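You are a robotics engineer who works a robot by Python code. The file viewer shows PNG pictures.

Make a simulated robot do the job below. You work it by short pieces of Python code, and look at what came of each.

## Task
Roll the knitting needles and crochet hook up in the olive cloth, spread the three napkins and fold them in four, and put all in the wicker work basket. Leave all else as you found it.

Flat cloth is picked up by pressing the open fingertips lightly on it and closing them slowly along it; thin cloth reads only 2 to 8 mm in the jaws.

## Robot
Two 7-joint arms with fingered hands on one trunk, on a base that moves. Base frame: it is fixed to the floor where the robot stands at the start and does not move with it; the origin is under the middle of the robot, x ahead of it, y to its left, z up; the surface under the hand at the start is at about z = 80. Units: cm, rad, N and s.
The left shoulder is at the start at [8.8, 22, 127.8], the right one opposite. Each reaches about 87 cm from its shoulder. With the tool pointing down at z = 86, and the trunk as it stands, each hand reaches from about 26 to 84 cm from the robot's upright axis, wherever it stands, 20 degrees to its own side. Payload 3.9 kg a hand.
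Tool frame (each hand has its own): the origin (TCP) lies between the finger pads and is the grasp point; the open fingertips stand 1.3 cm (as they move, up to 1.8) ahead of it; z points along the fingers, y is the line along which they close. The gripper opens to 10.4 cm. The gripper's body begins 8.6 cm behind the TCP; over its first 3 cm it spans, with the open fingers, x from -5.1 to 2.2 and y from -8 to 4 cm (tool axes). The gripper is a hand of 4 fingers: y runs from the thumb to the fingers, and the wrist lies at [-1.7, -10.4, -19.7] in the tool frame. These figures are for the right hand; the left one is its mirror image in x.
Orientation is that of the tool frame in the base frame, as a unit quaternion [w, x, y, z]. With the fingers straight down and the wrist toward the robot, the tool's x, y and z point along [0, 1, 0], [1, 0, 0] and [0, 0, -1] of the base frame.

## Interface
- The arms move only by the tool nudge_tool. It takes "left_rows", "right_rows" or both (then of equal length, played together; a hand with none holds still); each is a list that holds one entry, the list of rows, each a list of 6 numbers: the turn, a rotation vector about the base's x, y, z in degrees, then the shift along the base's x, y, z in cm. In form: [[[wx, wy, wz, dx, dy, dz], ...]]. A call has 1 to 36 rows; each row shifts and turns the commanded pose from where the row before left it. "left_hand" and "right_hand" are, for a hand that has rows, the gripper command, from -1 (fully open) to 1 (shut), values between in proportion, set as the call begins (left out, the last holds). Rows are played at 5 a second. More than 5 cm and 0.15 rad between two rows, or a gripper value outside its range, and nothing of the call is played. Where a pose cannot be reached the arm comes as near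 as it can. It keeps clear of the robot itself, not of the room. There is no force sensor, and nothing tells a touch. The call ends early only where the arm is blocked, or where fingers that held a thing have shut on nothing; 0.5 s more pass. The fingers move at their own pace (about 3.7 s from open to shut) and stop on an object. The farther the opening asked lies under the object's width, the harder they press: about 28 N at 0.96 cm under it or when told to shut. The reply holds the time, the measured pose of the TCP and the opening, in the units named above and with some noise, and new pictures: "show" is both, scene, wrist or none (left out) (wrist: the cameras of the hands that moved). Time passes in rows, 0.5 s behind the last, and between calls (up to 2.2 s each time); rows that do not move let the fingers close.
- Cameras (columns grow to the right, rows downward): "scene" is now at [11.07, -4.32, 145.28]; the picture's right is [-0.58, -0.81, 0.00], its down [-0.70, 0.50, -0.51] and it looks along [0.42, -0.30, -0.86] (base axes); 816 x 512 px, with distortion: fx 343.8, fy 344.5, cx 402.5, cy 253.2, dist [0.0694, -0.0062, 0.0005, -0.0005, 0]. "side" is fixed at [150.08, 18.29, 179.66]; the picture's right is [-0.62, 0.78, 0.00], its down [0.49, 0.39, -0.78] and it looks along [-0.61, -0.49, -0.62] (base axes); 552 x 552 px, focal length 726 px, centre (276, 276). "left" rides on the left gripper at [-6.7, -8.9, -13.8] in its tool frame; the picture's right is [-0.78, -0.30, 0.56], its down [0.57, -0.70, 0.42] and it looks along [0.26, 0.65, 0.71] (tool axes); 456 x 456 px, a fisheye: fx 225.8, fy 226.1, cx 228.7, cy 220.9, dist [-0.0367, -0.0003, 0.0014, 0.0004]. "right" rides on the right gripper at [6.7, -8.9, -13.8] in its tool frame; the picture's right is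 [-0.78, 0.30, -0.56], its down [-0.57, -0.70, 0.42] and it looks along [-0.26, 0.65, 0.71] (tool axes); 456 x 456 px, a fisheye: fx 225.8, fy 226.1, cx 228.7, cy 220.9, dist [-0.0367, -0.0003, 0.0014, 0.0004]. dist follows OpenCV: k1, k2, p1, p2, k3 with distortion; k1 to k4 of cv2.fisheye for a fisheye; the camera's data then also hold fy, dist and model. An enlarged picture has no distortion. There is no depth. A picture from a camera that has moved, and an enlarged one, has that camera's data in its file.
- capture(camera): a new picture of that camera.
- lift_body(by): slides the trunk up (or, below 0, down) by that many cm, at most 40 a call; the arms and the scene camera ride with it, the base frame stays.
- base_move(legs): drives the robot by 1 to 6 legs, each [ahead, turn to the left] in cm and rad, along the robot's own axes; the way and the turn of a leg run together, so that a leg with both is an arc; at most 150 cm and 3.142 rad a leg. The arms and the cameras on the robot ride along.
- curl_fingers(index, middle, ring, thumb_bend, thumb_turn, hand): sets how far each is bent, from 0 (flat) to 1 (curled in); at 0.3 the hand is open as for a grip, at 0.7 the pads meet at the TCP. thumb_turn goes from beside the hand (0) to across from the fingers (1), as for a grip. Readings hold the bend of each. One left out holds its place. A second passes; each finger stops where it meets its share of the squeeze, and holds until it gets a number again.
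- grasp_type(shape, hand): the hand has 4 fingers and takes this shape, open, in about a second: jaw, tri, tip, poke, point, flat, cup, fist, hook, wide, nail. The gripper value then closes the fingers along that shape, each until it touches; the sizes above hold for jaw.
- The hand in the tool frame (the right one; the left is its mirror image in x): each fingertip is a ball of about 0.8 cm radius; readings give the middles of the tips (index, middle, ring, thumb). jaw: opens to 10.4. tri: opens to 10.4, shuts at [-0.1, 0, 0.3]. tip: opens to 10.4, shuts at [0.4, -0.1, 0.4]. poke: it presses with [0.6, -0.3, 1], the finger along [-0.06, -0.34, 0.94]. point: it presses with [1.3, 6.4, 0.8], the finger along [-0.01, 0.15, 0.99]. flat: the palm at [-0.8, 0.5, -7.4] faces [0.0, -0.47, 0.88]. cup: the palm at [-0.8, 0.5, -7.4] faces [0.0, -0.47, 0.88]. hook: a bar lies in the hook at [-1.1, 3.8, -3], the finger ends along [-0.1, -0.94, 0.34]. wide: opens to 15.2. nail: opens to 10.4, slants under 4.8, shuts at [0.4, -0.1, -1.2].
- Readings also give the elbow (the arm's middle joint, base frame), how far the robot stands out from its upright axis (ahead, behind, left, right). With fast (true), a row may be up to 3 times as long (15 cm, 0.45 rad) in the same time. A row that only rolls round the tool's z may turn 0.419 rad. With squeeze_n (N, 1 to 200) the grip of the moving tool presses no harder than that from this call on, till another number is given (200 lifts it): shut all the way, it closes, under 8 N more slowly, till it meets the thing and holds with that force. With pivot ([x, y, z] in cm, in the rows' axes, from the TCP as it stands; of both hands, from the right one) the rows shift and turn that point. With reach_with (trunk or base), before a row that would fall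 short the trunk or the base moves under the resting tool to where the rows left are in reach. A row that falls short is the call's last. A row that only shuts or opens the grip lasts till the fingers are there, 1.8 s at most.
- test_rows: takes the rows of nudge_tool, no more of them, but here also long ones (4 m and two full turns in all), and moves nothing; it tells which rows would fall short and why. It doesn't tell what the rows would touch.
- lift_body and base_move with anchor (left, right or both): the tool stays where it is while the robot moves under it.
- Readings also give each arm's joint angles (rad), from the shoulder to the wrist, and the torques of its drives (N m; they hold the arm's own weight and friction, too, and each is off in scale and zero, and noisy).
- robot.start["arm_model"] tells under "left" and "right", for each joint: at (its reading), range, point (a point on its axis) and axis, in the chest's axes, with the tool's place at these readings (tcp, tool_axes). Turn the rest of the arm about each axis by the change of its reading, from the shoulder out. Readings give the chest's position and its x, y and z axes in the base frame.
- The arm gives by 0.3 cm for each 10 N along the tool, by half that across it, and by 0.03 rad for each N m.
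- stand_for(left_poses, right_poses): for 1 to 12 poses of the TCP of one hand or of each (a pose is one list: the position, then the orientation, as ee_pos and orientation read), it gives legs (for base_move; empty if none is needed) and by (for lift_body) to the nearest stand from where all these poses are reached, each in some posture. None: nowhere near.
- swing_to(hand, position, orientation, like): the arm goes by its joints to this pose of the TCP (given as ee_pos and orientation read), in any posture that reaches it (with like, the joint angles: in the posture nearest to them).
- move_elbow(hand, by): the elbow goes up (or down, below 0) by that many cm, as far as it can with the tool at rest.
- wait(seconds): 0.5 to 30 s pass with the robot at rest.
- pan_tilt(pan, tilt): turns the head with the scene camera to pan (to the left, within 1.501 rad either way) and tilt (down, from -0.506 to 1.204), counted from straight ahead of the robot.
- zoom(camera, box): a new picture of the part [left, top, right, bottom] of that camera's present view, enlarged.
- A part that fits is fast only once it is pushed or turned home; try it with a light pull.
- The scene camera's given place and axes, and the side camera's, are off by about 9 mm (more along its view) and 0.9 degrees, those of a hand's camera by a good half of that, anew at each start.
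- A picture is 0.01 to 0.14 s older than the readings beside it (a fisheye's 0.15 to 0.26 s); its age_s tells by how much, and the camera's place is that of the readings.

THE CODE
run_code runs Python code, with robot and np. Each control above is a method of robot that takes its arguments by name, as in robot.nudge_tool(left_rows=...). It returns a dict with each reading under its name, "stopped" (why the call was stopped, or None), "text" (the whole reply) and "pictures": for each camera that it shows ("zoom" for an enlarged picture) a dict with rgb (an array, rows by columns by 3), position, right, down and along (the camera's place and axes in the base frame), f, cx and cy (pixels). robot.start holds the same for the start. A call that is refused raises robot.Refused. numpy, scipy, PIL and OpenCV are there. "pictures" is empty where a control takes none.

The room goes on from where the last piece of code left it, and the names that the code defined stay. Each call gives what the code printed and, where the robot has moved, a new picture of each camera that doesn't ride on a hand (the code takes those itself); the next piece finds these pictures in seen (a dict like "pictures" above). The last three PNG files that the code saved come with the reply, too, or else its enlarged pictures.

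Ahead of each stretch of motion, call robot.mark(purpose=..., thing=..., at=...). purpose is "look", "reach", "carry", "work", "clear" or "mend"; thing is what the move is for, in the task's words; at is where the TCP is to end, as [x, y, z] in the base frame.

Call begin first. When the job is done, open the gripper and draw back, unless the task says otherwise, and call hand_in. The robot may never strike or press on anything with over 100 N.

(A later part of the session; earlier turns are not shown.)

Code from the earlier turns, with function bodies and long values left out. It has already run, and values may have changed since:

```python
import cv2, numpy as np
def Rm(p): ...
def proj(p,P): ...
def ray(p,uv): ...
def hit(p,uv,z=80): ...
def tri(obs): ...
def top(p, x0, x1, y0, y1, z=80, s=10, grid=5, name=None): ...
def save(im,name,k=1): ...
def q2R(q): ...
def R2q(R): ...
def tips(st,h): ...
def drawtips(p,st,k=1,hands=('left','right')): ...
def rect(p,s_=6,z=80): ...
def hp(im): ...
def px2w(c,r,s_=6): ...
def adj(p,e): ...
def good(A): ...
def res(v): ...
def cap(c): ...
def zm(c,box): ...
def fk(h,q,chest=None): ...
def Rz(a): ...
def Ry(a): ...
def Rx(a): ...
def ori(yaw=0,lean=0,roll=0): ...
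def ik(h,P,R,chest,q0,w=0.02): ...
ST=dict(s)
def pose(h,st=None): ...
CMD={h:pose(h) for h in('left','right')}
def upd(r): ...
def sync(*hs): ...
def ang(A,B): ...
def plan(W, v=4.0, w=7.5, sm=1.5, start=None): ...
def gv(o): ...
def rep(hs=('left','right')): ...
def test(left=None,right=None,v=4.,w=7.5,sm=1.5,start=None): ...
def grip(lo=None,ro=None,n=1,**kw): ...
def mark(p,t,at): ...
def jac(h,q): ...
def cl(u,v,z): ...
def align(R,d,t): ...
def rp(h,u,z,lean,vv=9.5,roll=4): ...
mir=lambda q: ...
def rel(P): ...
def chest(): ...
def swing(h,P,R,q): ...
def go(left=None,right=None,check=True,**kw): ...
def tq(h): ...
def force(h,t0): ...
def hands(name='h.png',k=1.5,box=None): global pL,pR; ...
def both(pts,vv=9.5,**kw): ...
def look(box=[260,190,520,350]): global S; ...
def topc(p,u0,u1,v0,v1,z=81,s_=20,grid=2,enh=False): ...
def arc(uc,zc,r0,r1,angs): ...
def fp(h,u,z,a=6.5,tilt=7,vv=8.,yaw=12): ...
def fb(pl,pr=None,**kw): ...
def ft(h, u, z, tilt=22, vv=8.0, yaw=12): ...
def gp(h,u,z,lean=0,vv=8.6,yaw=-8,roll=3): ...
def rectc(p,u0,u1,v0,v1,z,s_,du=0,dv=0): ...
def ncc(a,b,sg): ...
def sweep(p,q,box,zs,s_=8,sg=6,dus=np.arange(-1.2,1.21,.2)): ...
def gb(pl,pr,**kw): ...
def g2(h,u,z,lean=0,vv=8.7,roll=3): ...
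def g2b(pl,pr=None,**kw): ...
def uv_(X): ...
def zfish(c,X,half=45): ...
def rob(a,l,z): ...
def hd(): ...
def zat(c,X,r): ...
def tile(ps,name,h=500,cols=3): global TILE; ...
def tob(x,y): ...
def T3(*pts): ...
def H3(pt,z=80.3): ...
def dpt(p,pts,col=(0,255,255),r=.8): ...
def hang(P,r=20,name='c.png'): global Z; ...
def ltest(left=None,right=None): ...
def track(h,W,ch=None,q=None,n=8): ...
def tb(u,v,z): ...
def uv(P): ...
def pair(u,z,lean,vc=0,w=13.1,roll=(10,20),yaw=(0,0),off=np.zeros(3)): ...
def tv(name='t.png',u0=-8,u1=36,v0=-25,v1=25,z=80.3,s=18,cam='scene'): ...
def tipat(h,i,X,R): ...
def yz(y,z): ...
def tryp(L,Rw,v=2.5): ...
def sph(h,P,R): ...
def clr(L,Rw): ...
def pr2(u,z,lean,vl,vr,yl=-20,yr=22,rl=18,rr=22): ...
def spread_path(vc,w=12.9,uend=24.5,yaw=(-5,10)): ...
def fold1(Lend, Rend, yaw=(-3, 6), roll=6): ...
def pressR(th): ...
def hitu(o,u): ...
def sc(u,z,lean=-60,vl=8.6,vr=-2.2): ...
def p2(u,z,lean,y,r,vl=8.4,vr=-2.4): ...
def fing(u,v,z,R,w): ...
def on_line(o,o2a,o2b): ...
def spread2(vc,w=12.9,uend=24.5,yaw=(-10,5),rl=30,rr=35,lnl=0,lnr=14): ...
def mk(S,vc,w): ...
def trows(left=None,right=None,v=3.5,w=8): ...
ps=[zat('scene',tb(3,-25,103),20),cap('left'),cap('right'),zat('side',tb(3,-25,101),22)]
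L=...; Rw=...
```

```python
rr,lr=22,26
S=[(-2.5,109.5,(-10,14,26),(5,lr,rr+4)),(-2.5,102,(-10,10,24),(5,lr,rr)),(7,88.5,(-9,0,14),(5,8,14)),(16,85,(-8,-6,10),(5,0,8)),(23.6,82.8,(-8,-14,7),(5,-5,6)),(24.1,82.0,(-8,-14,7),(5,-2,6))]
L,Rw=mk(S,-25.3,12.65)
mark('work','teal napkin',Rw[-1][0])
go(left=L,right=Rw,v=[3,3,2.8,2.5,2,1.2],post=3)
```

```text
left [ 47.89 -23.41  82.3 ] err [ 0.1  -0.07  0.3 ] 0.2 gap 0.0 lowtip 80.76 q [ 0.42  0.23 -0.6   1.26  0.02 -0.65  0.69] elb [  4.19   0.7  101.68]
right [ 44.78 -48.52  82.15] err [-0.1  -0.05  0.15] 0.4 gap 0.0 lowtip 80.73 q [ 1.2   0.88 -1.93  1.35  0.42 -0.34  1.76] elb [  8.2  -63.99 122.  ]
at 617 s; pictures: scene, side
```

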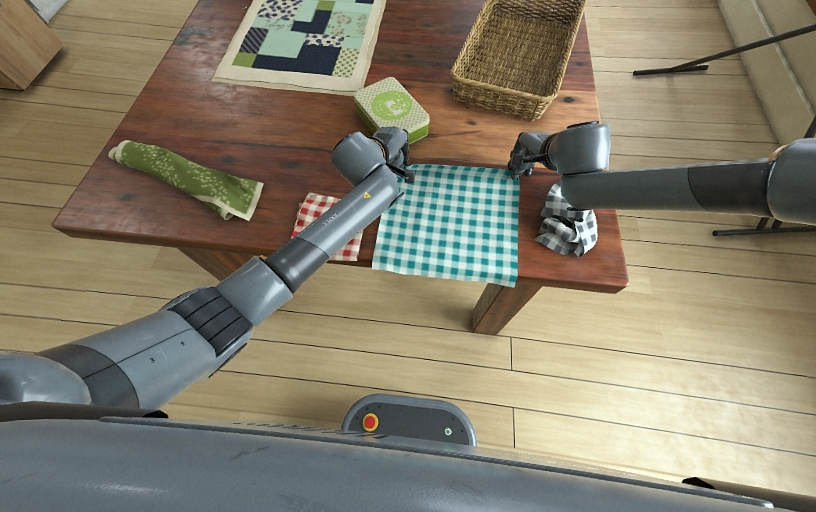

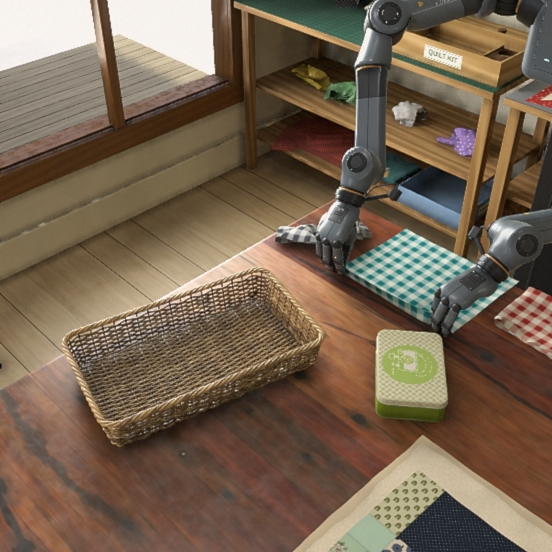

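```python
tv(u0=-8,u1=34,v0=-48,v1=-2,s=20);hands()
```

```text
at 617 s; pictures: t.png, h.png
```

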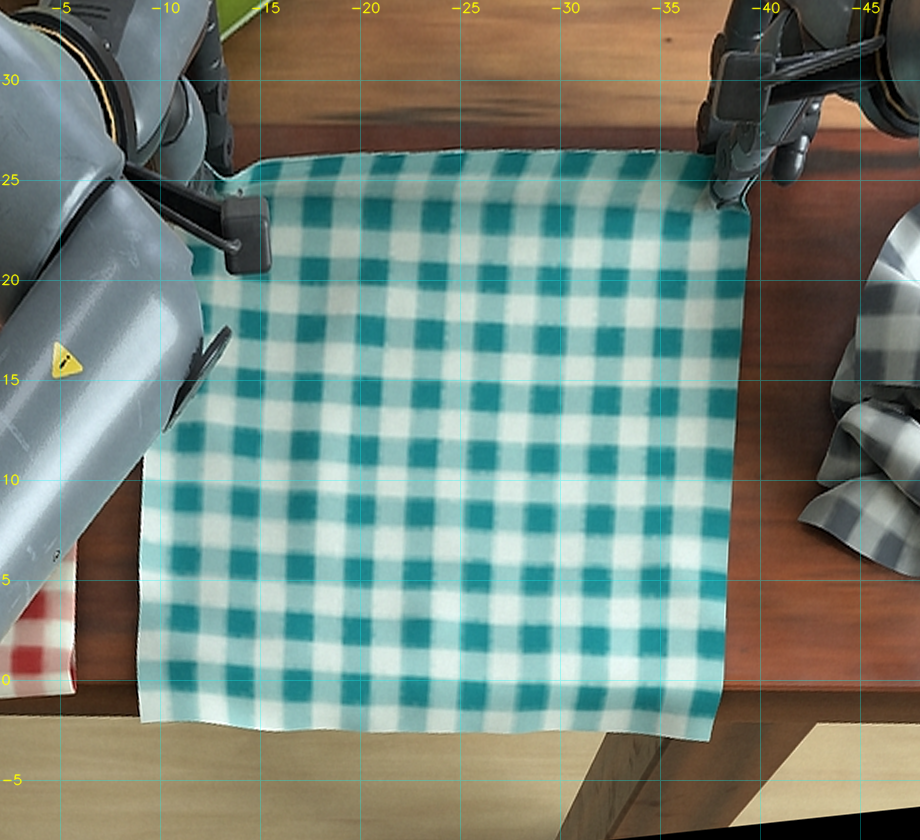

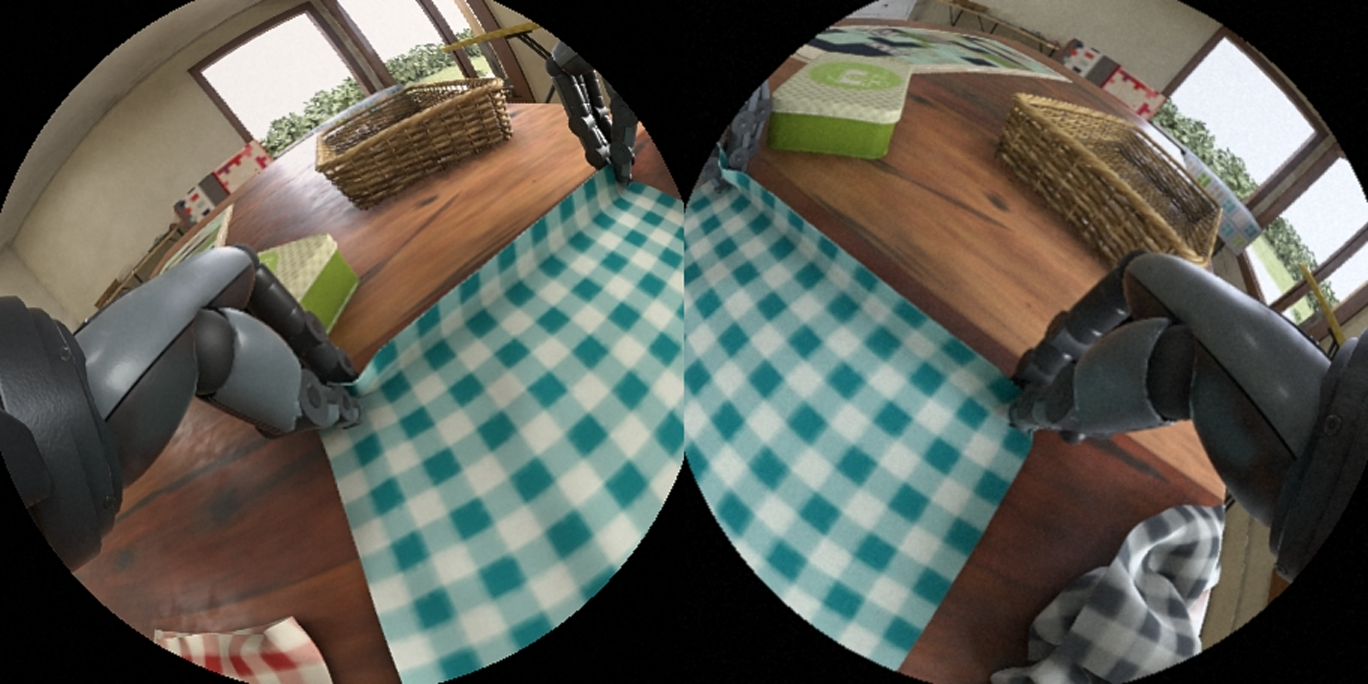

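```python
L,Rw=fold1((-0.3,-11.4),(-1.7,-36.7),yaw=(-6,2))
Lp=(tb(-0.8,-11.4,82.7),ori(-6.6-6,-53,-6));Rp=(tb(-2.2,-36.7,82.6),ori(-6.6+2,-53,6))
print(trows(L+[Lp,(tb(-6,-11,83.5),None)],Rw+[Rp,(tb(-7,-37,83.3),None)],v=2.6,w=7.5))
mark('work','teal napkin',Rp[0])
go(left=L+[Lp],right=Rw+[Rp],v=[2.5,2.8,3,3,2.5,1.8,1.2],post=1)
```

```text
every row is in reach

left [ 23.22 -19.29  82.74] err [ 0.02 -0.06  0.04] 0.3 gap 0.0 lowtip 80.75 q [-0.24  0.62 -0.81  1.63 -2.01 -0.76  2.51] elb [-14.49  13.91 102.21]
right [ 18.93 -44.27  82.6 ] err [ 0.03 -0.07  0.  ] 0.3 gap 0.0 lowtip 81.21 q [ 0.48  1.01 -1.83  1.69 -1.3  -1.49  2.57] elb [ -6.59 -69.11 111.3 ]
at 621 s; pictures: scene, side
```

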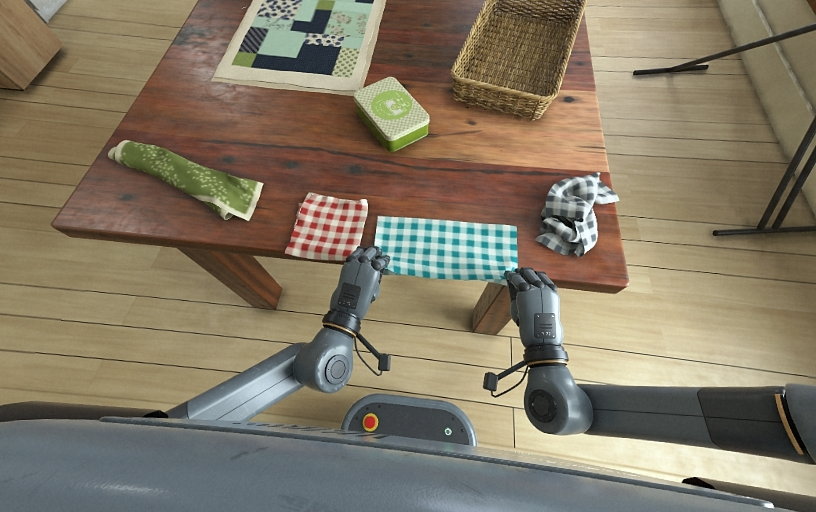

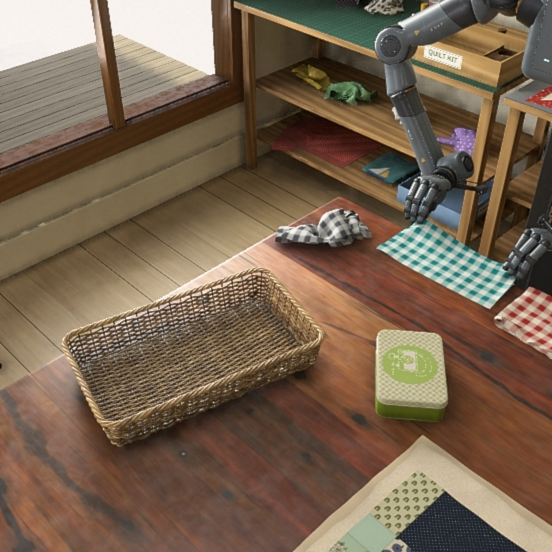

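```python
tv(u0=-10,u1=24,v0=-48,v1=-2,s=22);hands()
```

```text
at 621 s; pictures: t.png, h.png
```

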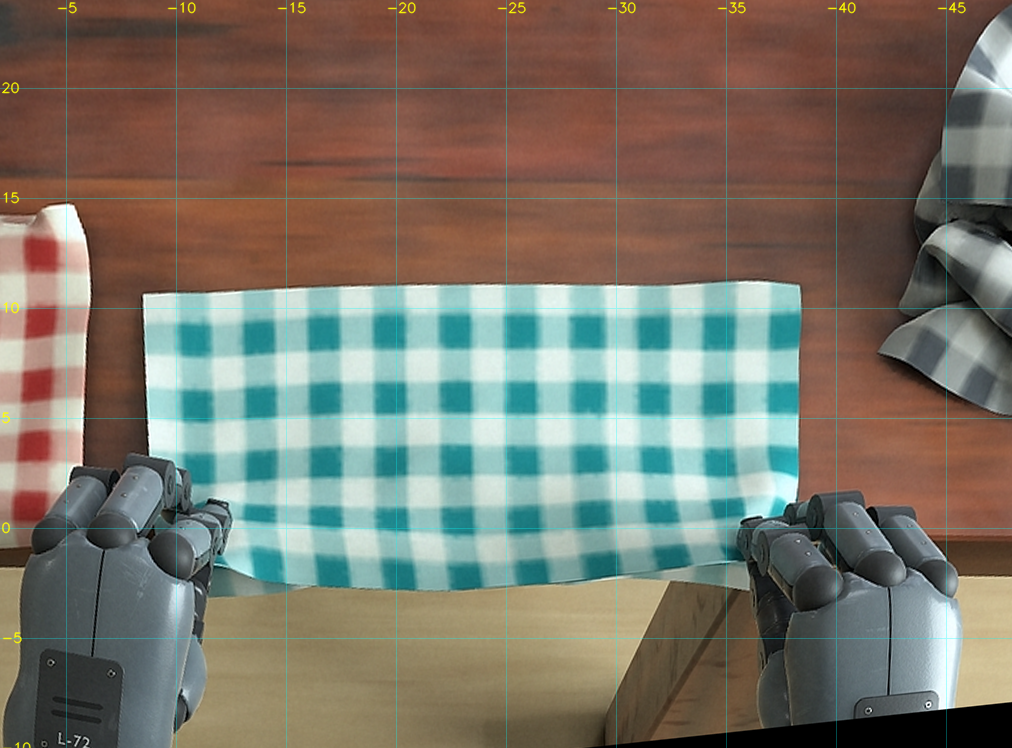

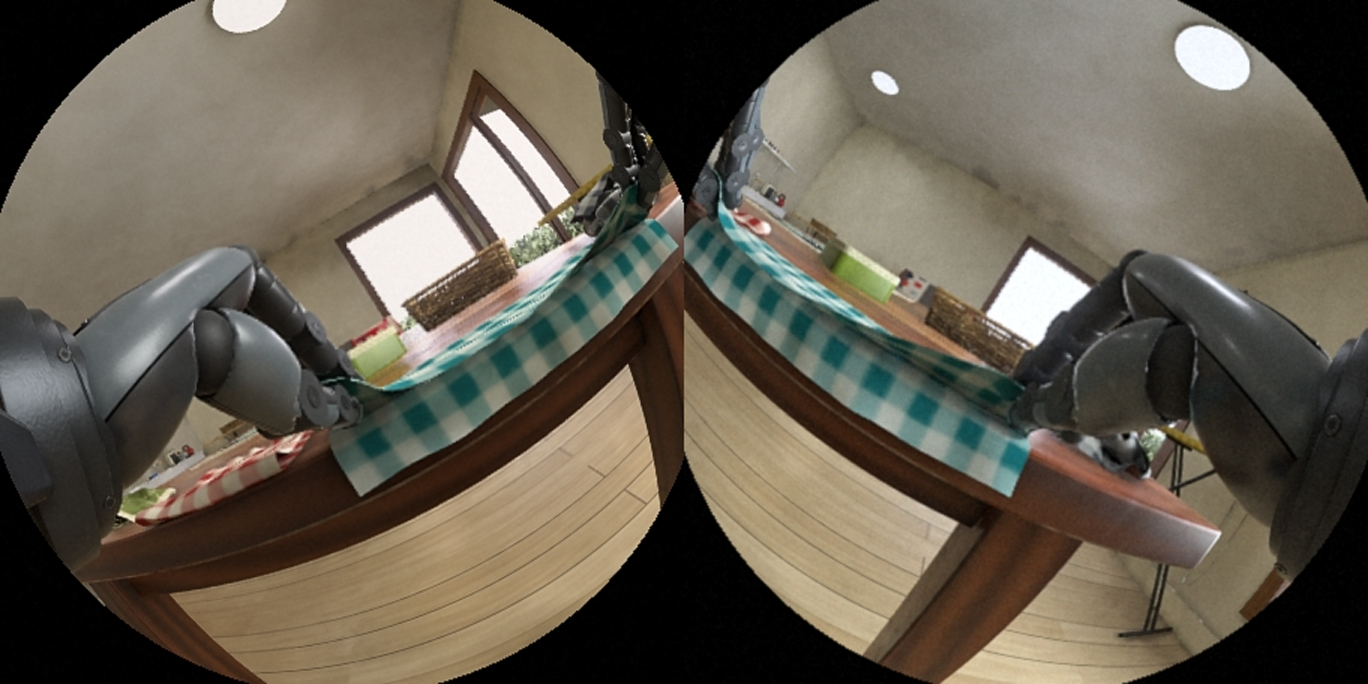

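```python
grip(lo=2.1,ro=2.2,n=3)
mark('clear','teal napkin',tb(-7.5,-37,84))
go(left=[(tb(-4,-11.2,83.0),None),(tb(-6.5,-10.5,84),None)],right=[(tb(-5.3,-36.9,82.8),None),(tb(-7.5,-37,84),None)],v=[1.2,2])
```

```text
left [ 23.21 -19.31  82.75] err [ 0.01 -0.08  0.05] 0.4 gap 2.22 lowtip 80.22 q [-0.24  0.62 -0.81  1.64 -2.01 -0.75  2.5 ] elb [-14.61  13.92 102.19]
right [ 18.93 -44.29  82.61] err [ 0.03 -0.09  0.01] 0.4 gap 2.31 lowtip 79.98 q [ 0.48  1.01 -1.83  1.7  -1.3  -1.49  2.57] elb [ -6.59 -69.11 111.3 ]
left [ 17.69 -17.73  83.97] err [ 0.05 -0.05 -0.03] 0.2 gap 2.19 lowtip 81.44 q [-0.38  0.71 -0.83  1.76 -2.05 -0.82  2.5 ] elb [-18.1   16.01 104.61]
right [ 13.54 -43.91  84.13] err [-0.06 -0.02  0.13] 0.3 gap 2.31 lowtip 81.5 q [ 0.43  1.06 -1.89  1.8  -1.36 -1.58  2.52] elb [ -8.5  -69.98 111.89]
at 625 s; pictures: scene, side
```

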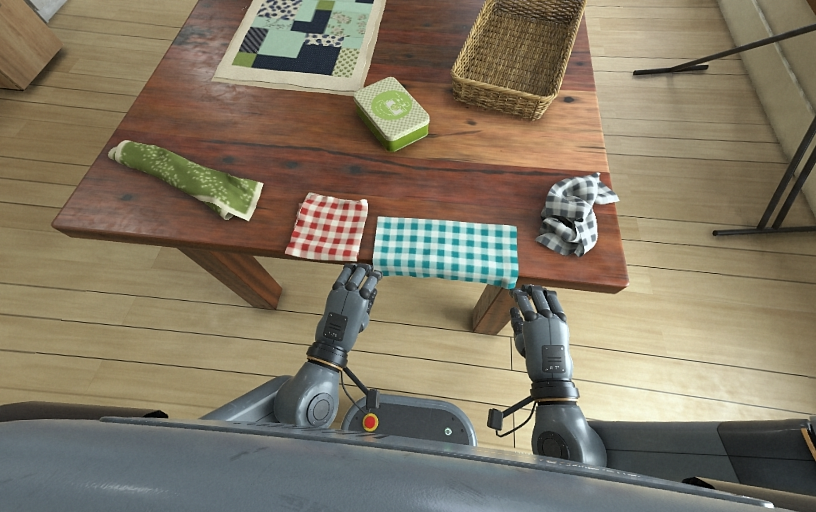

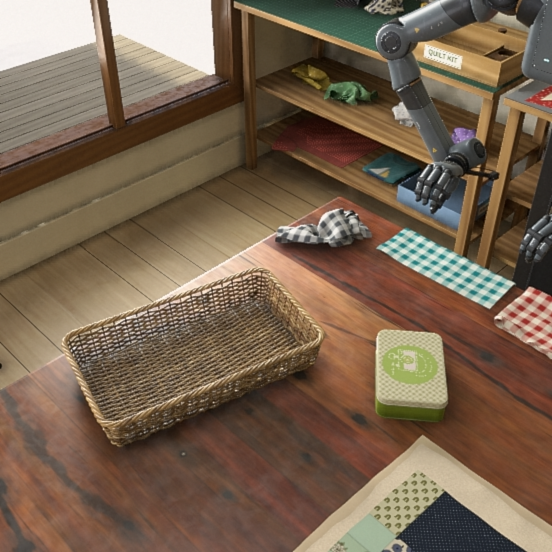

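```python
tv(u0=-10,u1=34,v0=-48,v1=-2,s=20)
```

```text
at 625 s; pictures: t.png
```

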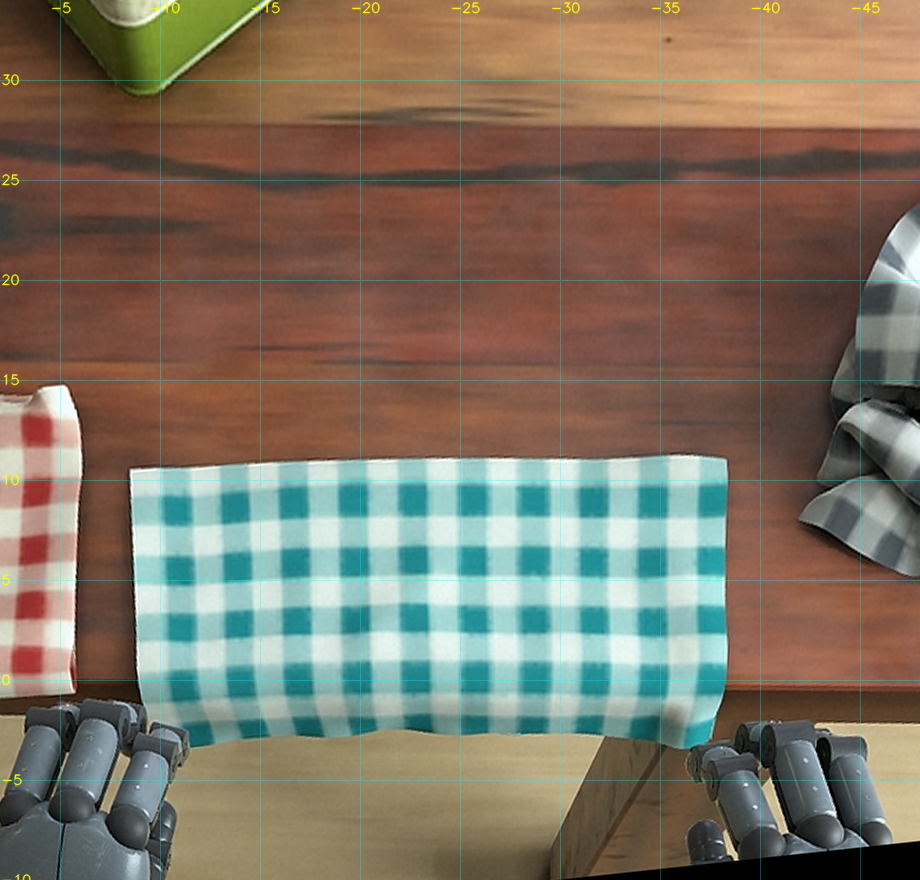

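```python
def pressAt(c,th,z,off=0.8,dy=0):
    # strip centre c, long-axis heading th; hand offset 'off' toward the fold side
    a=np.radians(th);return tb(c[0]+off*np.sin(a),c[1]-off*np.cos(a),z),pressR(th+dy)
W1=[(tb(-6,-33,90),ori(15,-35,6)),(tb(2,-25,87.5),ori(72,-8,3)),pressAt((3.5,-23.45),91,83.5),pressAt((3.5,-23.45),91,80.95)]
W2=[pressAt(c,th,80.92) for c,th in[((9,-23.8),80),((12.6,-24.2),58),((13.6,-23),35),((13.2,-20),14),((12.45,-17.5),-1)]]
print(trows(right=W1+W2,v=3.5,w=8),clr([CMD['left']]*9,W1+W2))
track('right',W1+W2)
```

```text
every row is in reach
r [18.1, 16.0, 15.2, 15.2, 19.9, 20.4, 16.3, 12.0, 10.3]
[ 0.73  1.4  -1.95  2.19 -1.27 -0.99  2.46] 0.0
[ 1.61  0.95 -2.24  1.84 -1.58 -0.1   2.98] 4.39
[ 1.69  0.68 -2.36  1.68 -1.57 -0.12  2.98] 6.52
[ 1.64  0.62 -2.38  1.62 -1.57 -0.16  2.98] 6.44
[ 1.    0.76 -1.57  1.21 -0.89  0.6   1.85] 0.0
[ 1.08  0.79 -1.7   1.24 -0.93  0.33  2.27] 0.0
[ 1.54  0.6  -2.38  1.37 -0.7  -0.15  2.92] 0.0
[ 1.69  0.39 -2.55  1.57  0.12 -0.49  2.7 ] 0.0
[ 1.75  0.24 -2.53  1.62  0.51 -0.66  2.71] 0.0
at 625 s; pictures: scene, side
```

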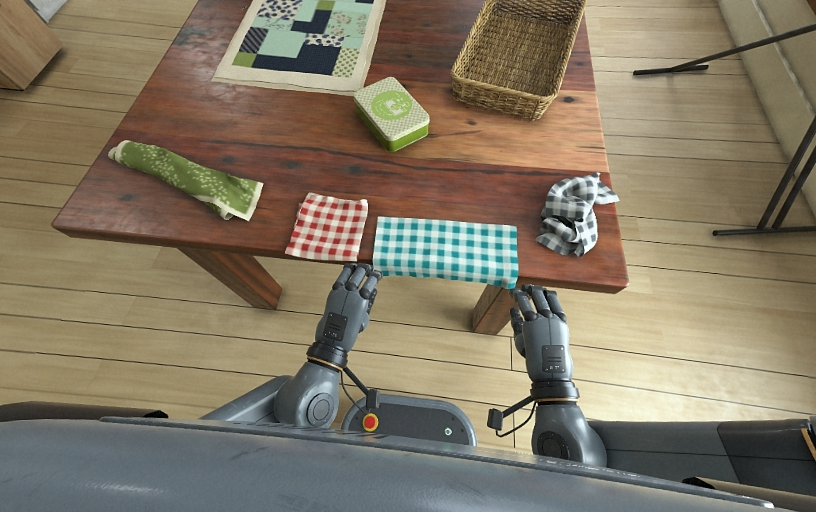

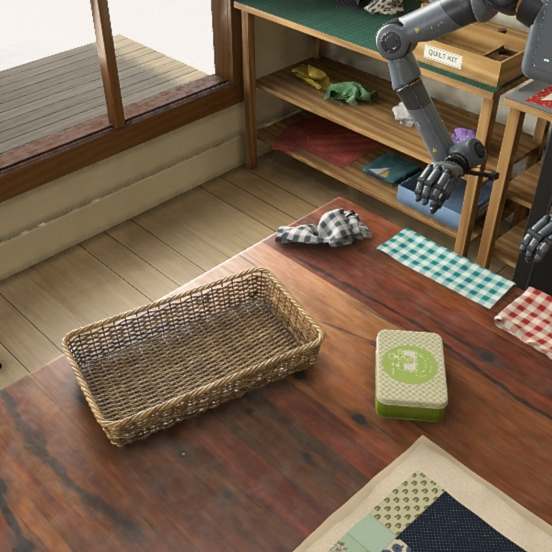

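```python
W1=[(tb(-5,-34,89),ori(0,-25,6)),(tb(0,-29,90),ori(25,4,8)),(tb(3.5,-24.5,87),ori(72,2,5)),pressAt((3.5,-23.45),91,83.5),pressAt((3.5,-23.45),91,80.95)]
track('right',W1+W2);print(trows(right=W1+W2,v=3.5,w=8))
mark('reach','teal napkin',W1[-1][0])
go(right=W1,ro=10.4,v=[3,3.5,3.5,2.5,1.0],w=8)
print([np.round(uv(t),2) for t in tips(ST,'right')])
```

```text
[ 0.66  1.34 -1.87  2.3  -0.85 -1.13  2.23] 0.0
[ 1.33  1.26 -2.03  2.27  0.29 -0.54  1.54] 0.0
[ 1.67  0.84 -2.38  1.83  0.38  0.18  1.12] 0.0
[ 1.56  0.74 -2.35  1.63  0.33  0.35  0.97] 0.0
[ 1.49  0.7  -2.33  1.57  0.33  0.35  0.94] 0.0
[ 1.46  0.68 -2.31  1.44  0.43  0.34  1.02] 0.0
[ 1.34  0.76 -2.11  1.5   0.51  0.03  1.1 ] 0.0
[ 1.12  0.79 -1.81  1.59  0.37 -0.4   1.33] 0.0
[ 1.02  0.69 -1.68  1.62  0.28 -0.8   1.62] 0.0
[ 0.98  0.56 -1.64  1.59  0.28 -1.07  1.81] 0.0
every row is in reach
r
right [ 26.79 -31.74  81.32] err [-0.09  0.03  0.37] 0.4 gap 9.54 lowtip 80.2 q [ 1.51  0.68 -2.37  1.58  0.44  0.36  0.86] elb [ 12.89 -57.89 127.99]
[array([  2.86, -17.68,  81.19]), array([  5.12, -17.41,  81.  ]), array([  7.49, -17.36,  81.29]), array([  4.35, -29.47,  81.02])]
at 629 s; pictures: scene, side
```

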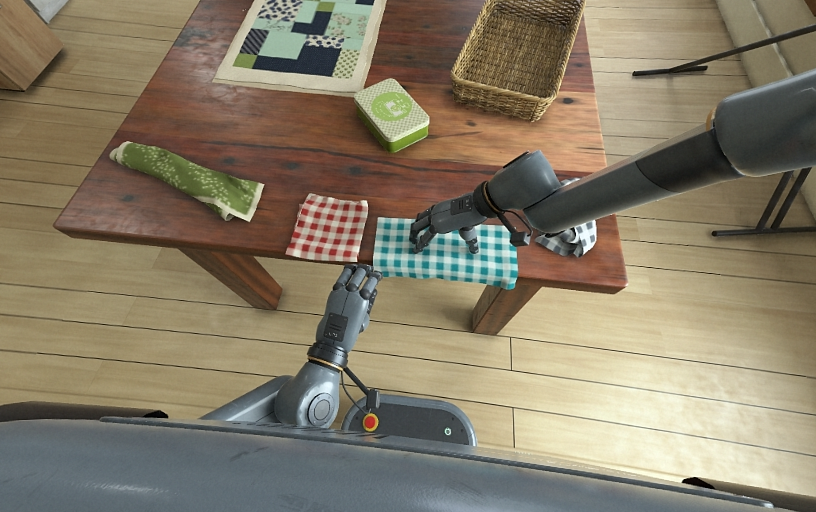

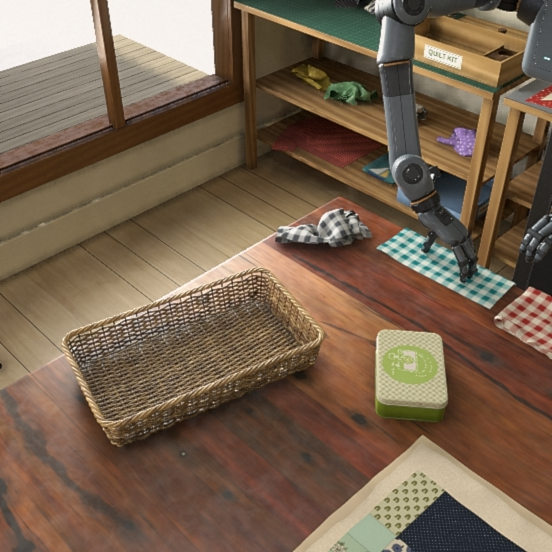

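```python
W2=[pressAt(c,th,80.95) for c,th in[((9,-23.8),80),((12.6,-24.2),58),((13.6,-23),35),((13.2,-20),14),((12.6,-17.5),-1)]]
mark('work','teal napkin',W2[-1][0])
go(right=W2,v=1.7,w=5.5)
tv(u0=-10,u1=34,v0=-44,v1=2,s=18);ps=[zat('side',tb(12,-18,81),20)];tile(ps,'a.png',600,1)
```

```text
right [ 35.67 -27.72  81.23] err [-0.03 -0.09  0.28] 0.5 gap 9.09 lowtip 80.11 q [ 0.91  0.55 -1.55  1.59  0.24 -1.09  1.74] elb [  7.79 -57.5  111.89]
at 636 s; pictures: scene, side, t.png, a.png
```

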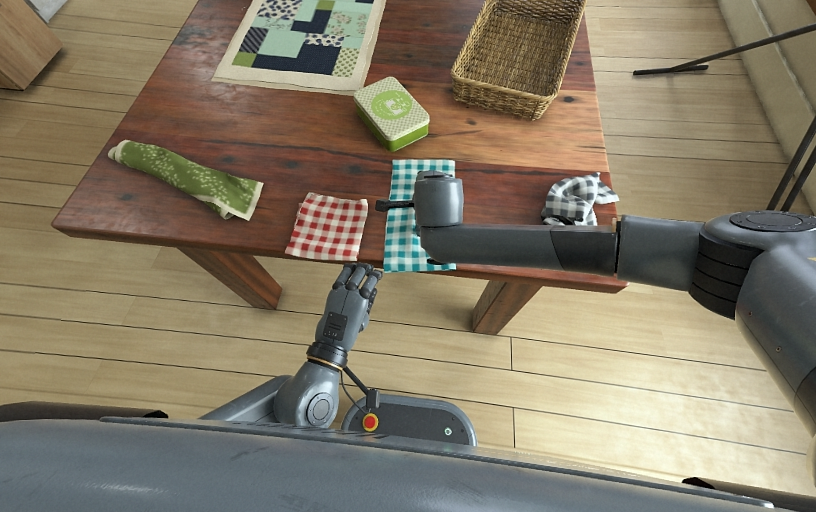

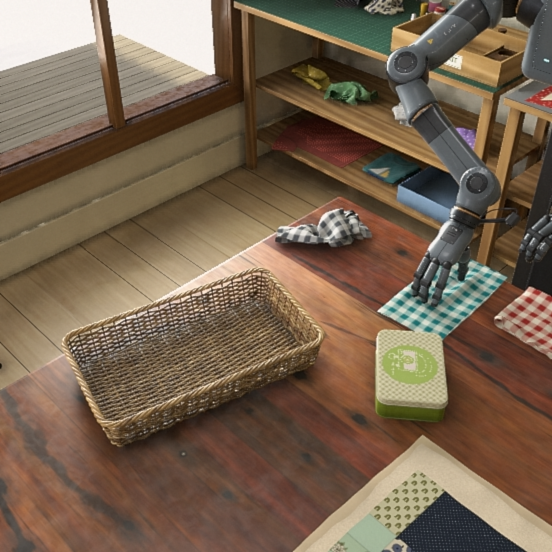

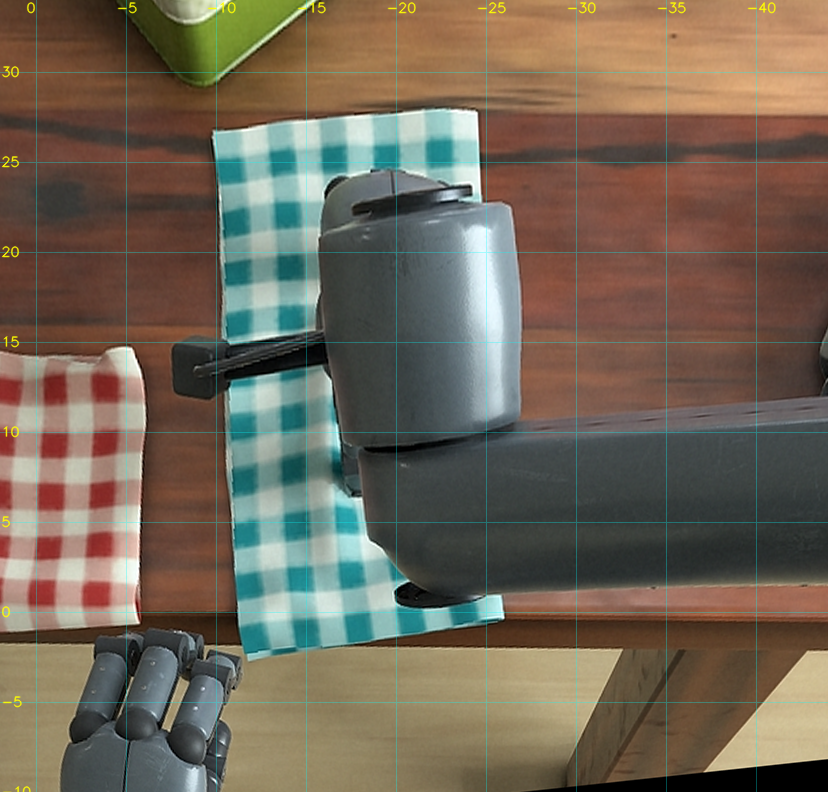

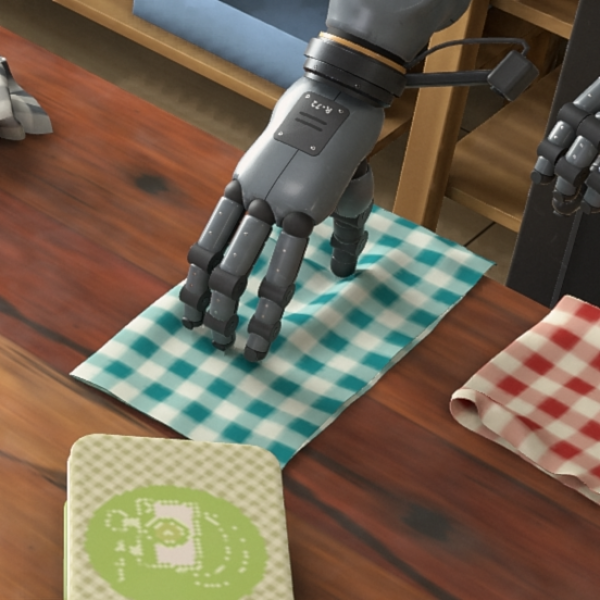

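```python
Rw=[pressAt((12.1,-17.5),-7,81.0),pressAt((12.0,-17.6),-6,83.5)]
go(right=Rw,v=[.7,1.8],w=4,quiet=True)
vc=-17.7
A0=pr2(-5.2,79.6,-60,vc+5.4,vc-5.4,yl=-14,yr=16,rl=10,rr=10)
Rw=[(tb(3,-20.5,86),ori(0,-22,6)),(tb(-5.5,-23,84.5),ori(9,-50,9)),A0[1]]
L=[(tb(-6.5,-10.8,83.3),ori(-15,-55,-7)),(tb(-6,-11.6,81.3),ori(-19,-58,-9)),A0[0]]
print(clr(L,Rw))
mark('reach','teal napkin short end',A0[1][0])
go(left=L,right=Rw,lo=4.8,ro=4.8,v=[3,3,2.5])
```

```text
[7.3, 7.6, 6.9]
left [ 18.8  -19.73  79.67] err [ 0.08 -0.11  0.07] 0.4 gap 4.68 lowtip 75.81 q [-0.13  0.7  -0.97  1.46 -2.26 -0.96  2.85] elb [-11.48  15.38 103.01]
right [ 17.35 -30.44  79.65] err [-0.13 -0.09  0.05] 0.3 gap 4.83 lowtip 75.87 q [ 0.52  0.67 -1.91  1.41 -1.48 -1.47  2.63] elb [ -2.98 -62.12 105.6 ]
at 643 s; pictures: scene, side
```

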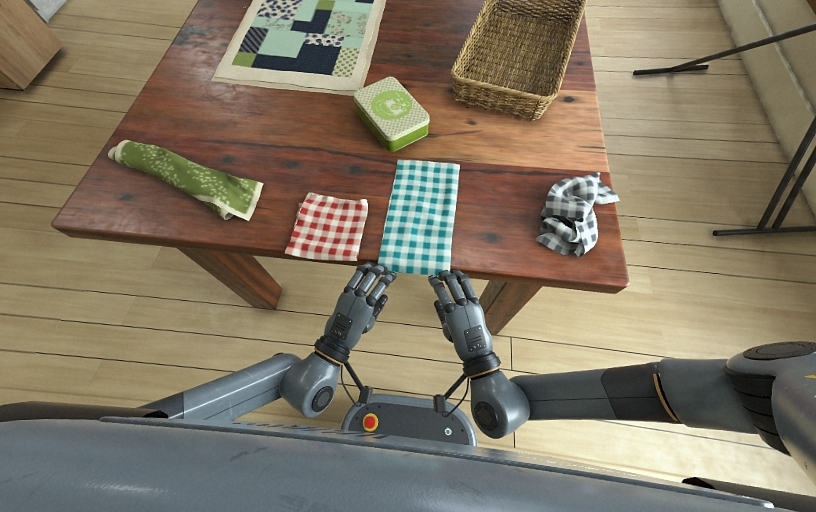

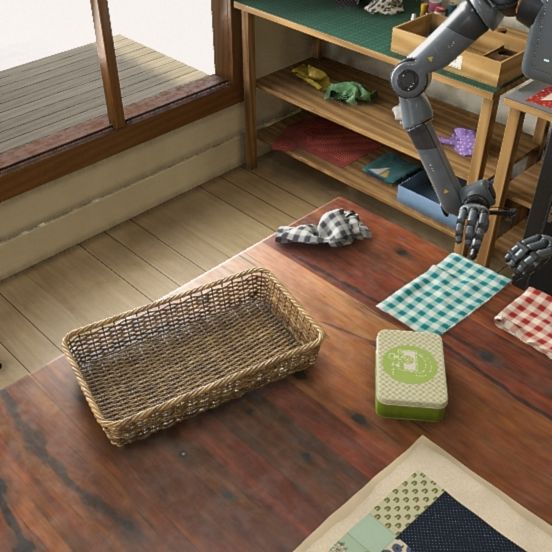

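```python
tv(u0=-10,u1=34,v0=-35,v1=0,s=22)
ps=[zat('left',tb(-1,vc-5,79.5),6),zat('right',tb(-1,vc+5,79.5),6)]
tile(ps,'a.png',600,2)
for h in('left','right'):print([np.round(uv(t),1) for t in tips(ST,h)])
```

```text
[array([ -3.7, -13.8,  82.3]), array([ -2.8, -12. ,  82.1]), array([-2.3, -9.9, 82.2]), array([ -6.4, -12.1,  76.6])]
[array([ -4. , -21.7,  82.3]), array([ -3. , -23.6,  82.2]), array([ -2.3, -25.6,  82.2]), array([ -6.6, -23.5,  76.7])]
at 643 s; pictures: t.png, a.png
```

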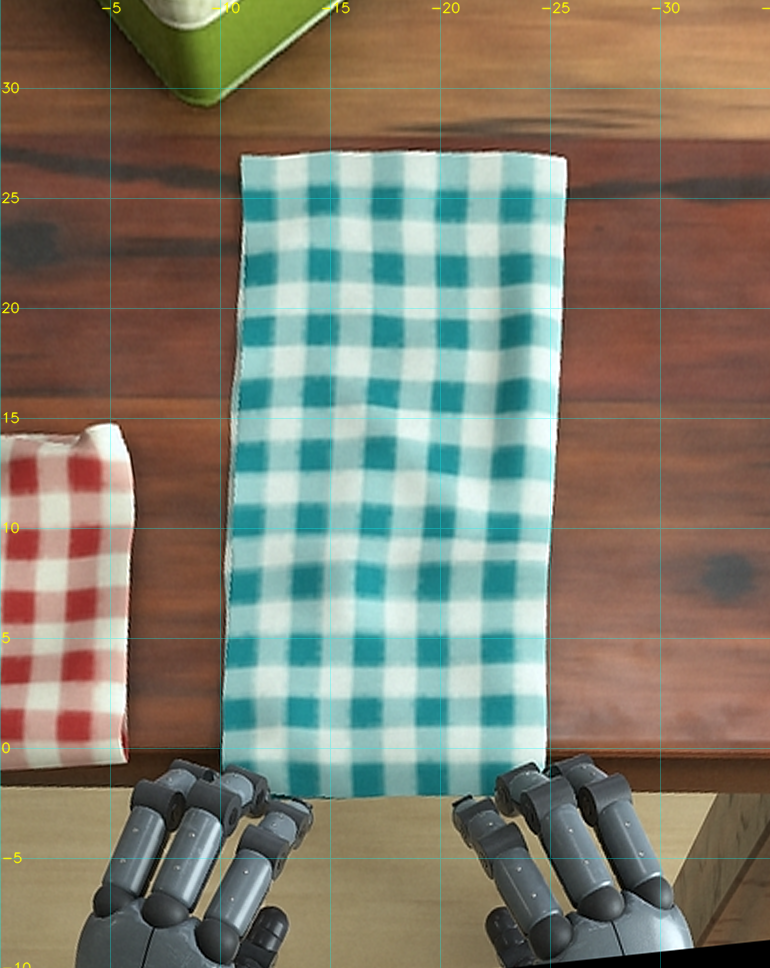

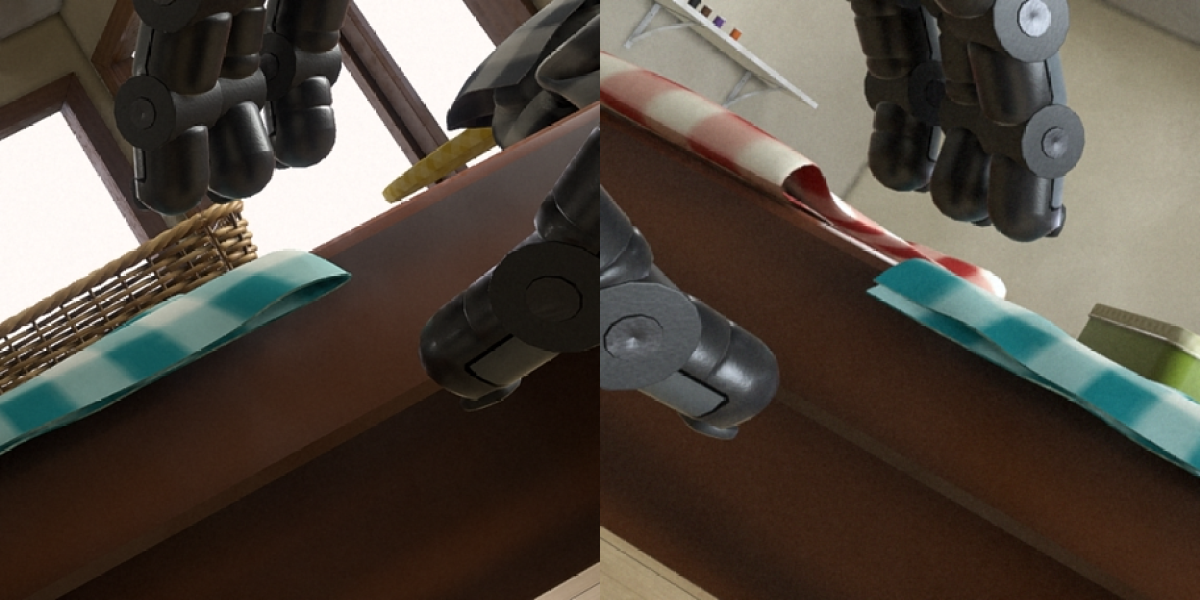

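```python
vc=-17.45
def scp(u,z,vc,lean=-60): return pr2(u,z,lean,vc+5.4,vc-5.4,yl=-14,yr=16,rl=10,rr=10)
def fold2(vc,ve,ue,d=0):
    f=lambda k,w=5.4:(vc+(ve-vc)*k+w,vc+(ve-vc)*k-w)
    return [p2(-2.5,85.5,-45,13,13,*f(0,5.35)),p2(-7.2,92.8+d,-18,8,19,*f(0,5.3)),p2(-2,94+d,2,3,21,*f(.3,5.25)),p2(3.6,92.2+d*.9,22,0,22,*f(.6,5.2)),p2(ue-1.5,88.3+d*.4,38,0,22,*f(.9,5.2)),p2(ue,84.3,52,0,20,*f(1,5.2))]
A=[scp(-.1,80.3,vc),scp(-.6,81.35,vc)]+fold2(vc,-18.1,9.4,1.7)+[p2(11.5,85.0,50,0,20,-18.1+9,-18.1-9.2),p2(12,89,40,0,20,-18.1+10.5,-18.1-12)]
L=[a for a,b in A];Rw=[b for a,b in A];print(clr(L,Rw));print(trows(L,Rw,v=3,w=8))
track('left',L)
```

```text
[6.9, 6.9, 6.9, 5.9, 4.1, 3.6, 3.6, 2.5, 10.3, 14.6]
every row is in reach

[-0.04  0.68 -0.94  1.42 -2.23 -0.89  2.89] 0.0
[-0.06  0.71 -0.93  1.48 -2.22 -0.87  2.86] 0.0
[-0.23  0.83 -0.8   1.85 -1.92 -0.5   2.6 ] 0.0
[-0.16  1.13 -0.96  2.48 -0.53 -0.77  1.58] 0.0
[ 1.32  1.36 -2.01  2.47  0.09 -0.78  2.18] 0.0
[ 1.61  1.15 -2.07  2.2   0.96 -0.55  1.85] 0.0
[ 1.52  0.9  -1.92  1.75  1.78 -0.66  1.21] 0.0
[ 1.33  0.64 -1.75  1.25  2.06 -1.    0.88] 0.0
[ 1.33  0.69 -1.73  1.21  2.06 -1.02  0.79] 0.0
[ 1.43  0.89 -1.8   1.52  1.93 -0.84  0.92] 0.0
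at 643 s; pictures: scene, side
```

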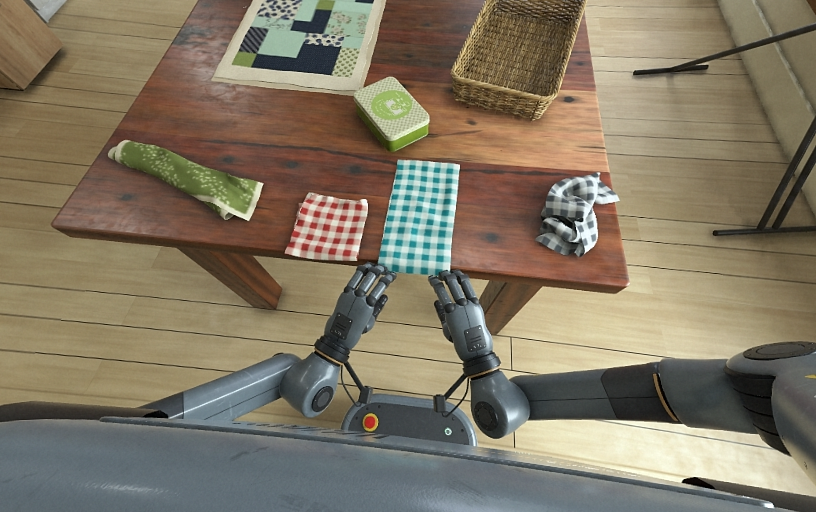

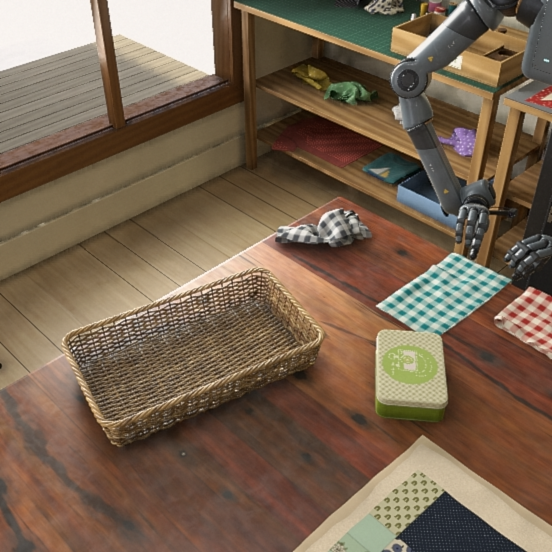

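```python
go(left=L[:1],right=Rw[:1],v=1.6,quiet=True)
mark('work','teal napkin short end',Rw[1][0])
go(left=L[1:2],right=Rw[1:2],lo=0,ro=0,v=.3,post=4,squeeze_n=12)
print(ST['left_fingertips'],ST['right_fingertips'])
ps2=[zat('left',tb(-1,vc-5,80.5),5),zat('right',tb(-1,vc+5,80.5),5)]
tile(ps2,'a.png',550,2);tv(u0=-10,u1=34,v0=-35,v1=0,s=16)
```

```text
left [ 23.42 -19.99  81.34] err [ 0.1  -0.09 -0.01] 0.3 gap 0.0 lowtip 79.71 q [-0.07  0.7  -0.93  1.47 -2.22 -0.87  2.87] elb [ -9.41  15.29 103.  ]
right [ 21.98 -30.72  81.42] err [-0.1  -0.09  0.07] 0.4 gap 0.0 lowtip 79.35 q [ 0.6   0.7  -1.88  1.43 -1.43 -1.4   2.65] elb [ -1.09 -62.4  107.09]
[[-0.69, 0.76, 0.48], [1.1, 0.7, 0.62], [3.0, 0.19, 0.03], [-0.02, -0.74, 0.38]] [[0.69, 0.36, 0.43], [-1.19, 0.27, 0.42], [-2.94, 0.27, 0.03], [-0.14, -1.16, 0.51]]
at 649 s; pictures: scene, side, a.png, t.png
```

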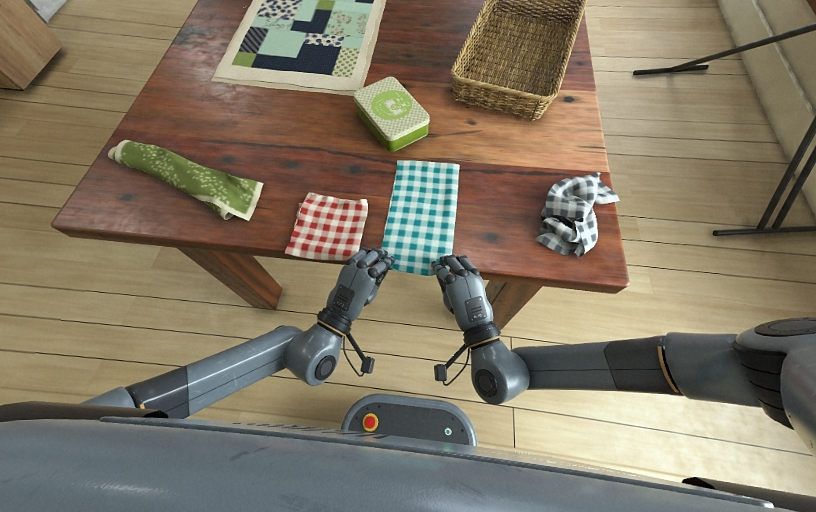

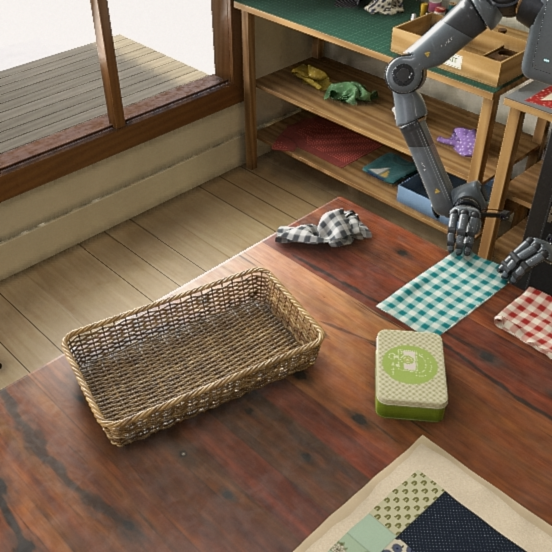

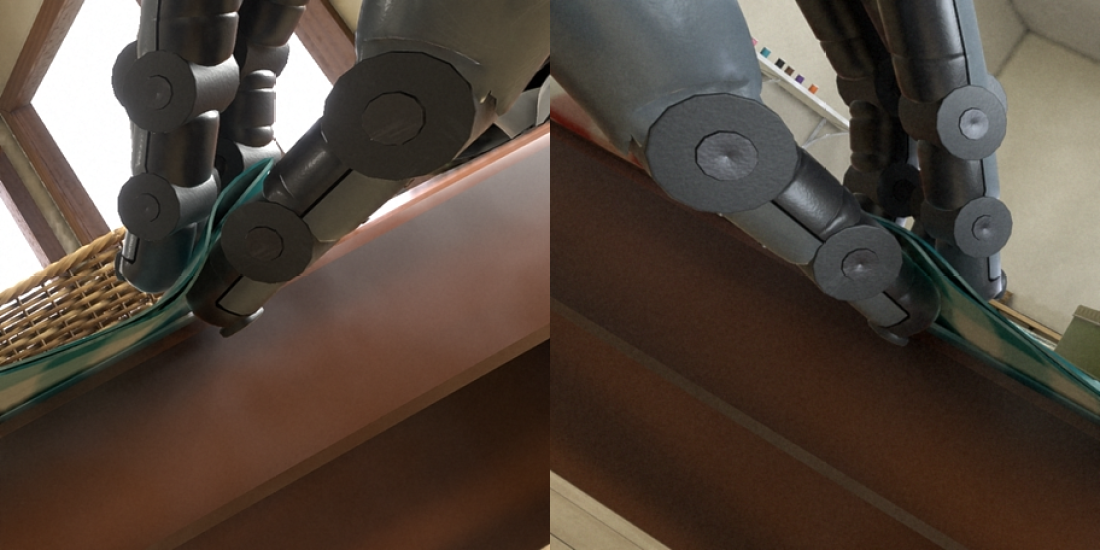

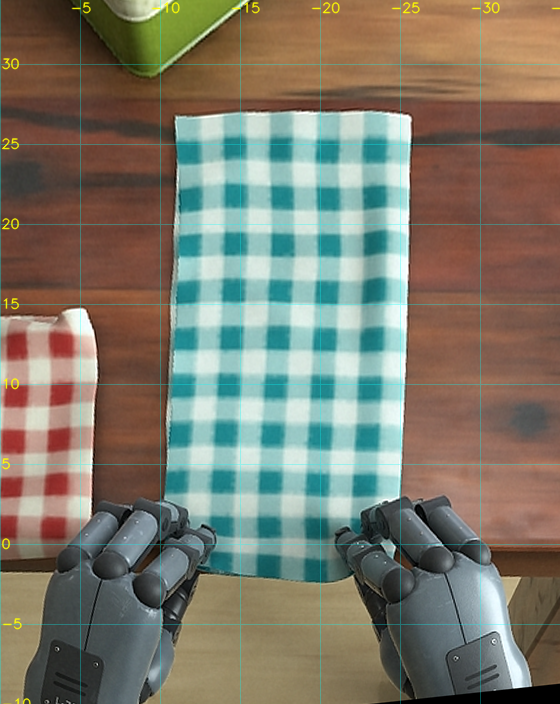

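```python
A=fold2(vc,-18.0,9.2,1.7);A[-1]=p2(9.0,85.0,48,0,21,-18+5.2,-18-5.2)
L=[a for a,b in A];Rw=[b for a,b in A]
mark('work','teal napkin',Rw[-1][0])
go(left=L,right=Rw,v=[1.9,1.9,2.2,2.2,2,1.5],w=6.5)
```

```text
left [ 32.83 -21.96  85.1 ] err [ 0.06 -0.21  0.1 ] 0.4 gap 0.0 lowtip 83.4 q [ 0.75  0.57 -0.88  1.4   1.25 -1.43  0.99] elb [ 12.19   7.   109.99]
right [ 31.49 -32.02  85.03] err [-0.08  0.06  0.03] 0.5 gap 0.0 lowtip 83.36 q [ 1.21  0.7  -1.56  1.42  1.78 -0.99  1.09] elb [ 11.19 -59.29 121.21]
at 654 s; pictures: scene, side
```

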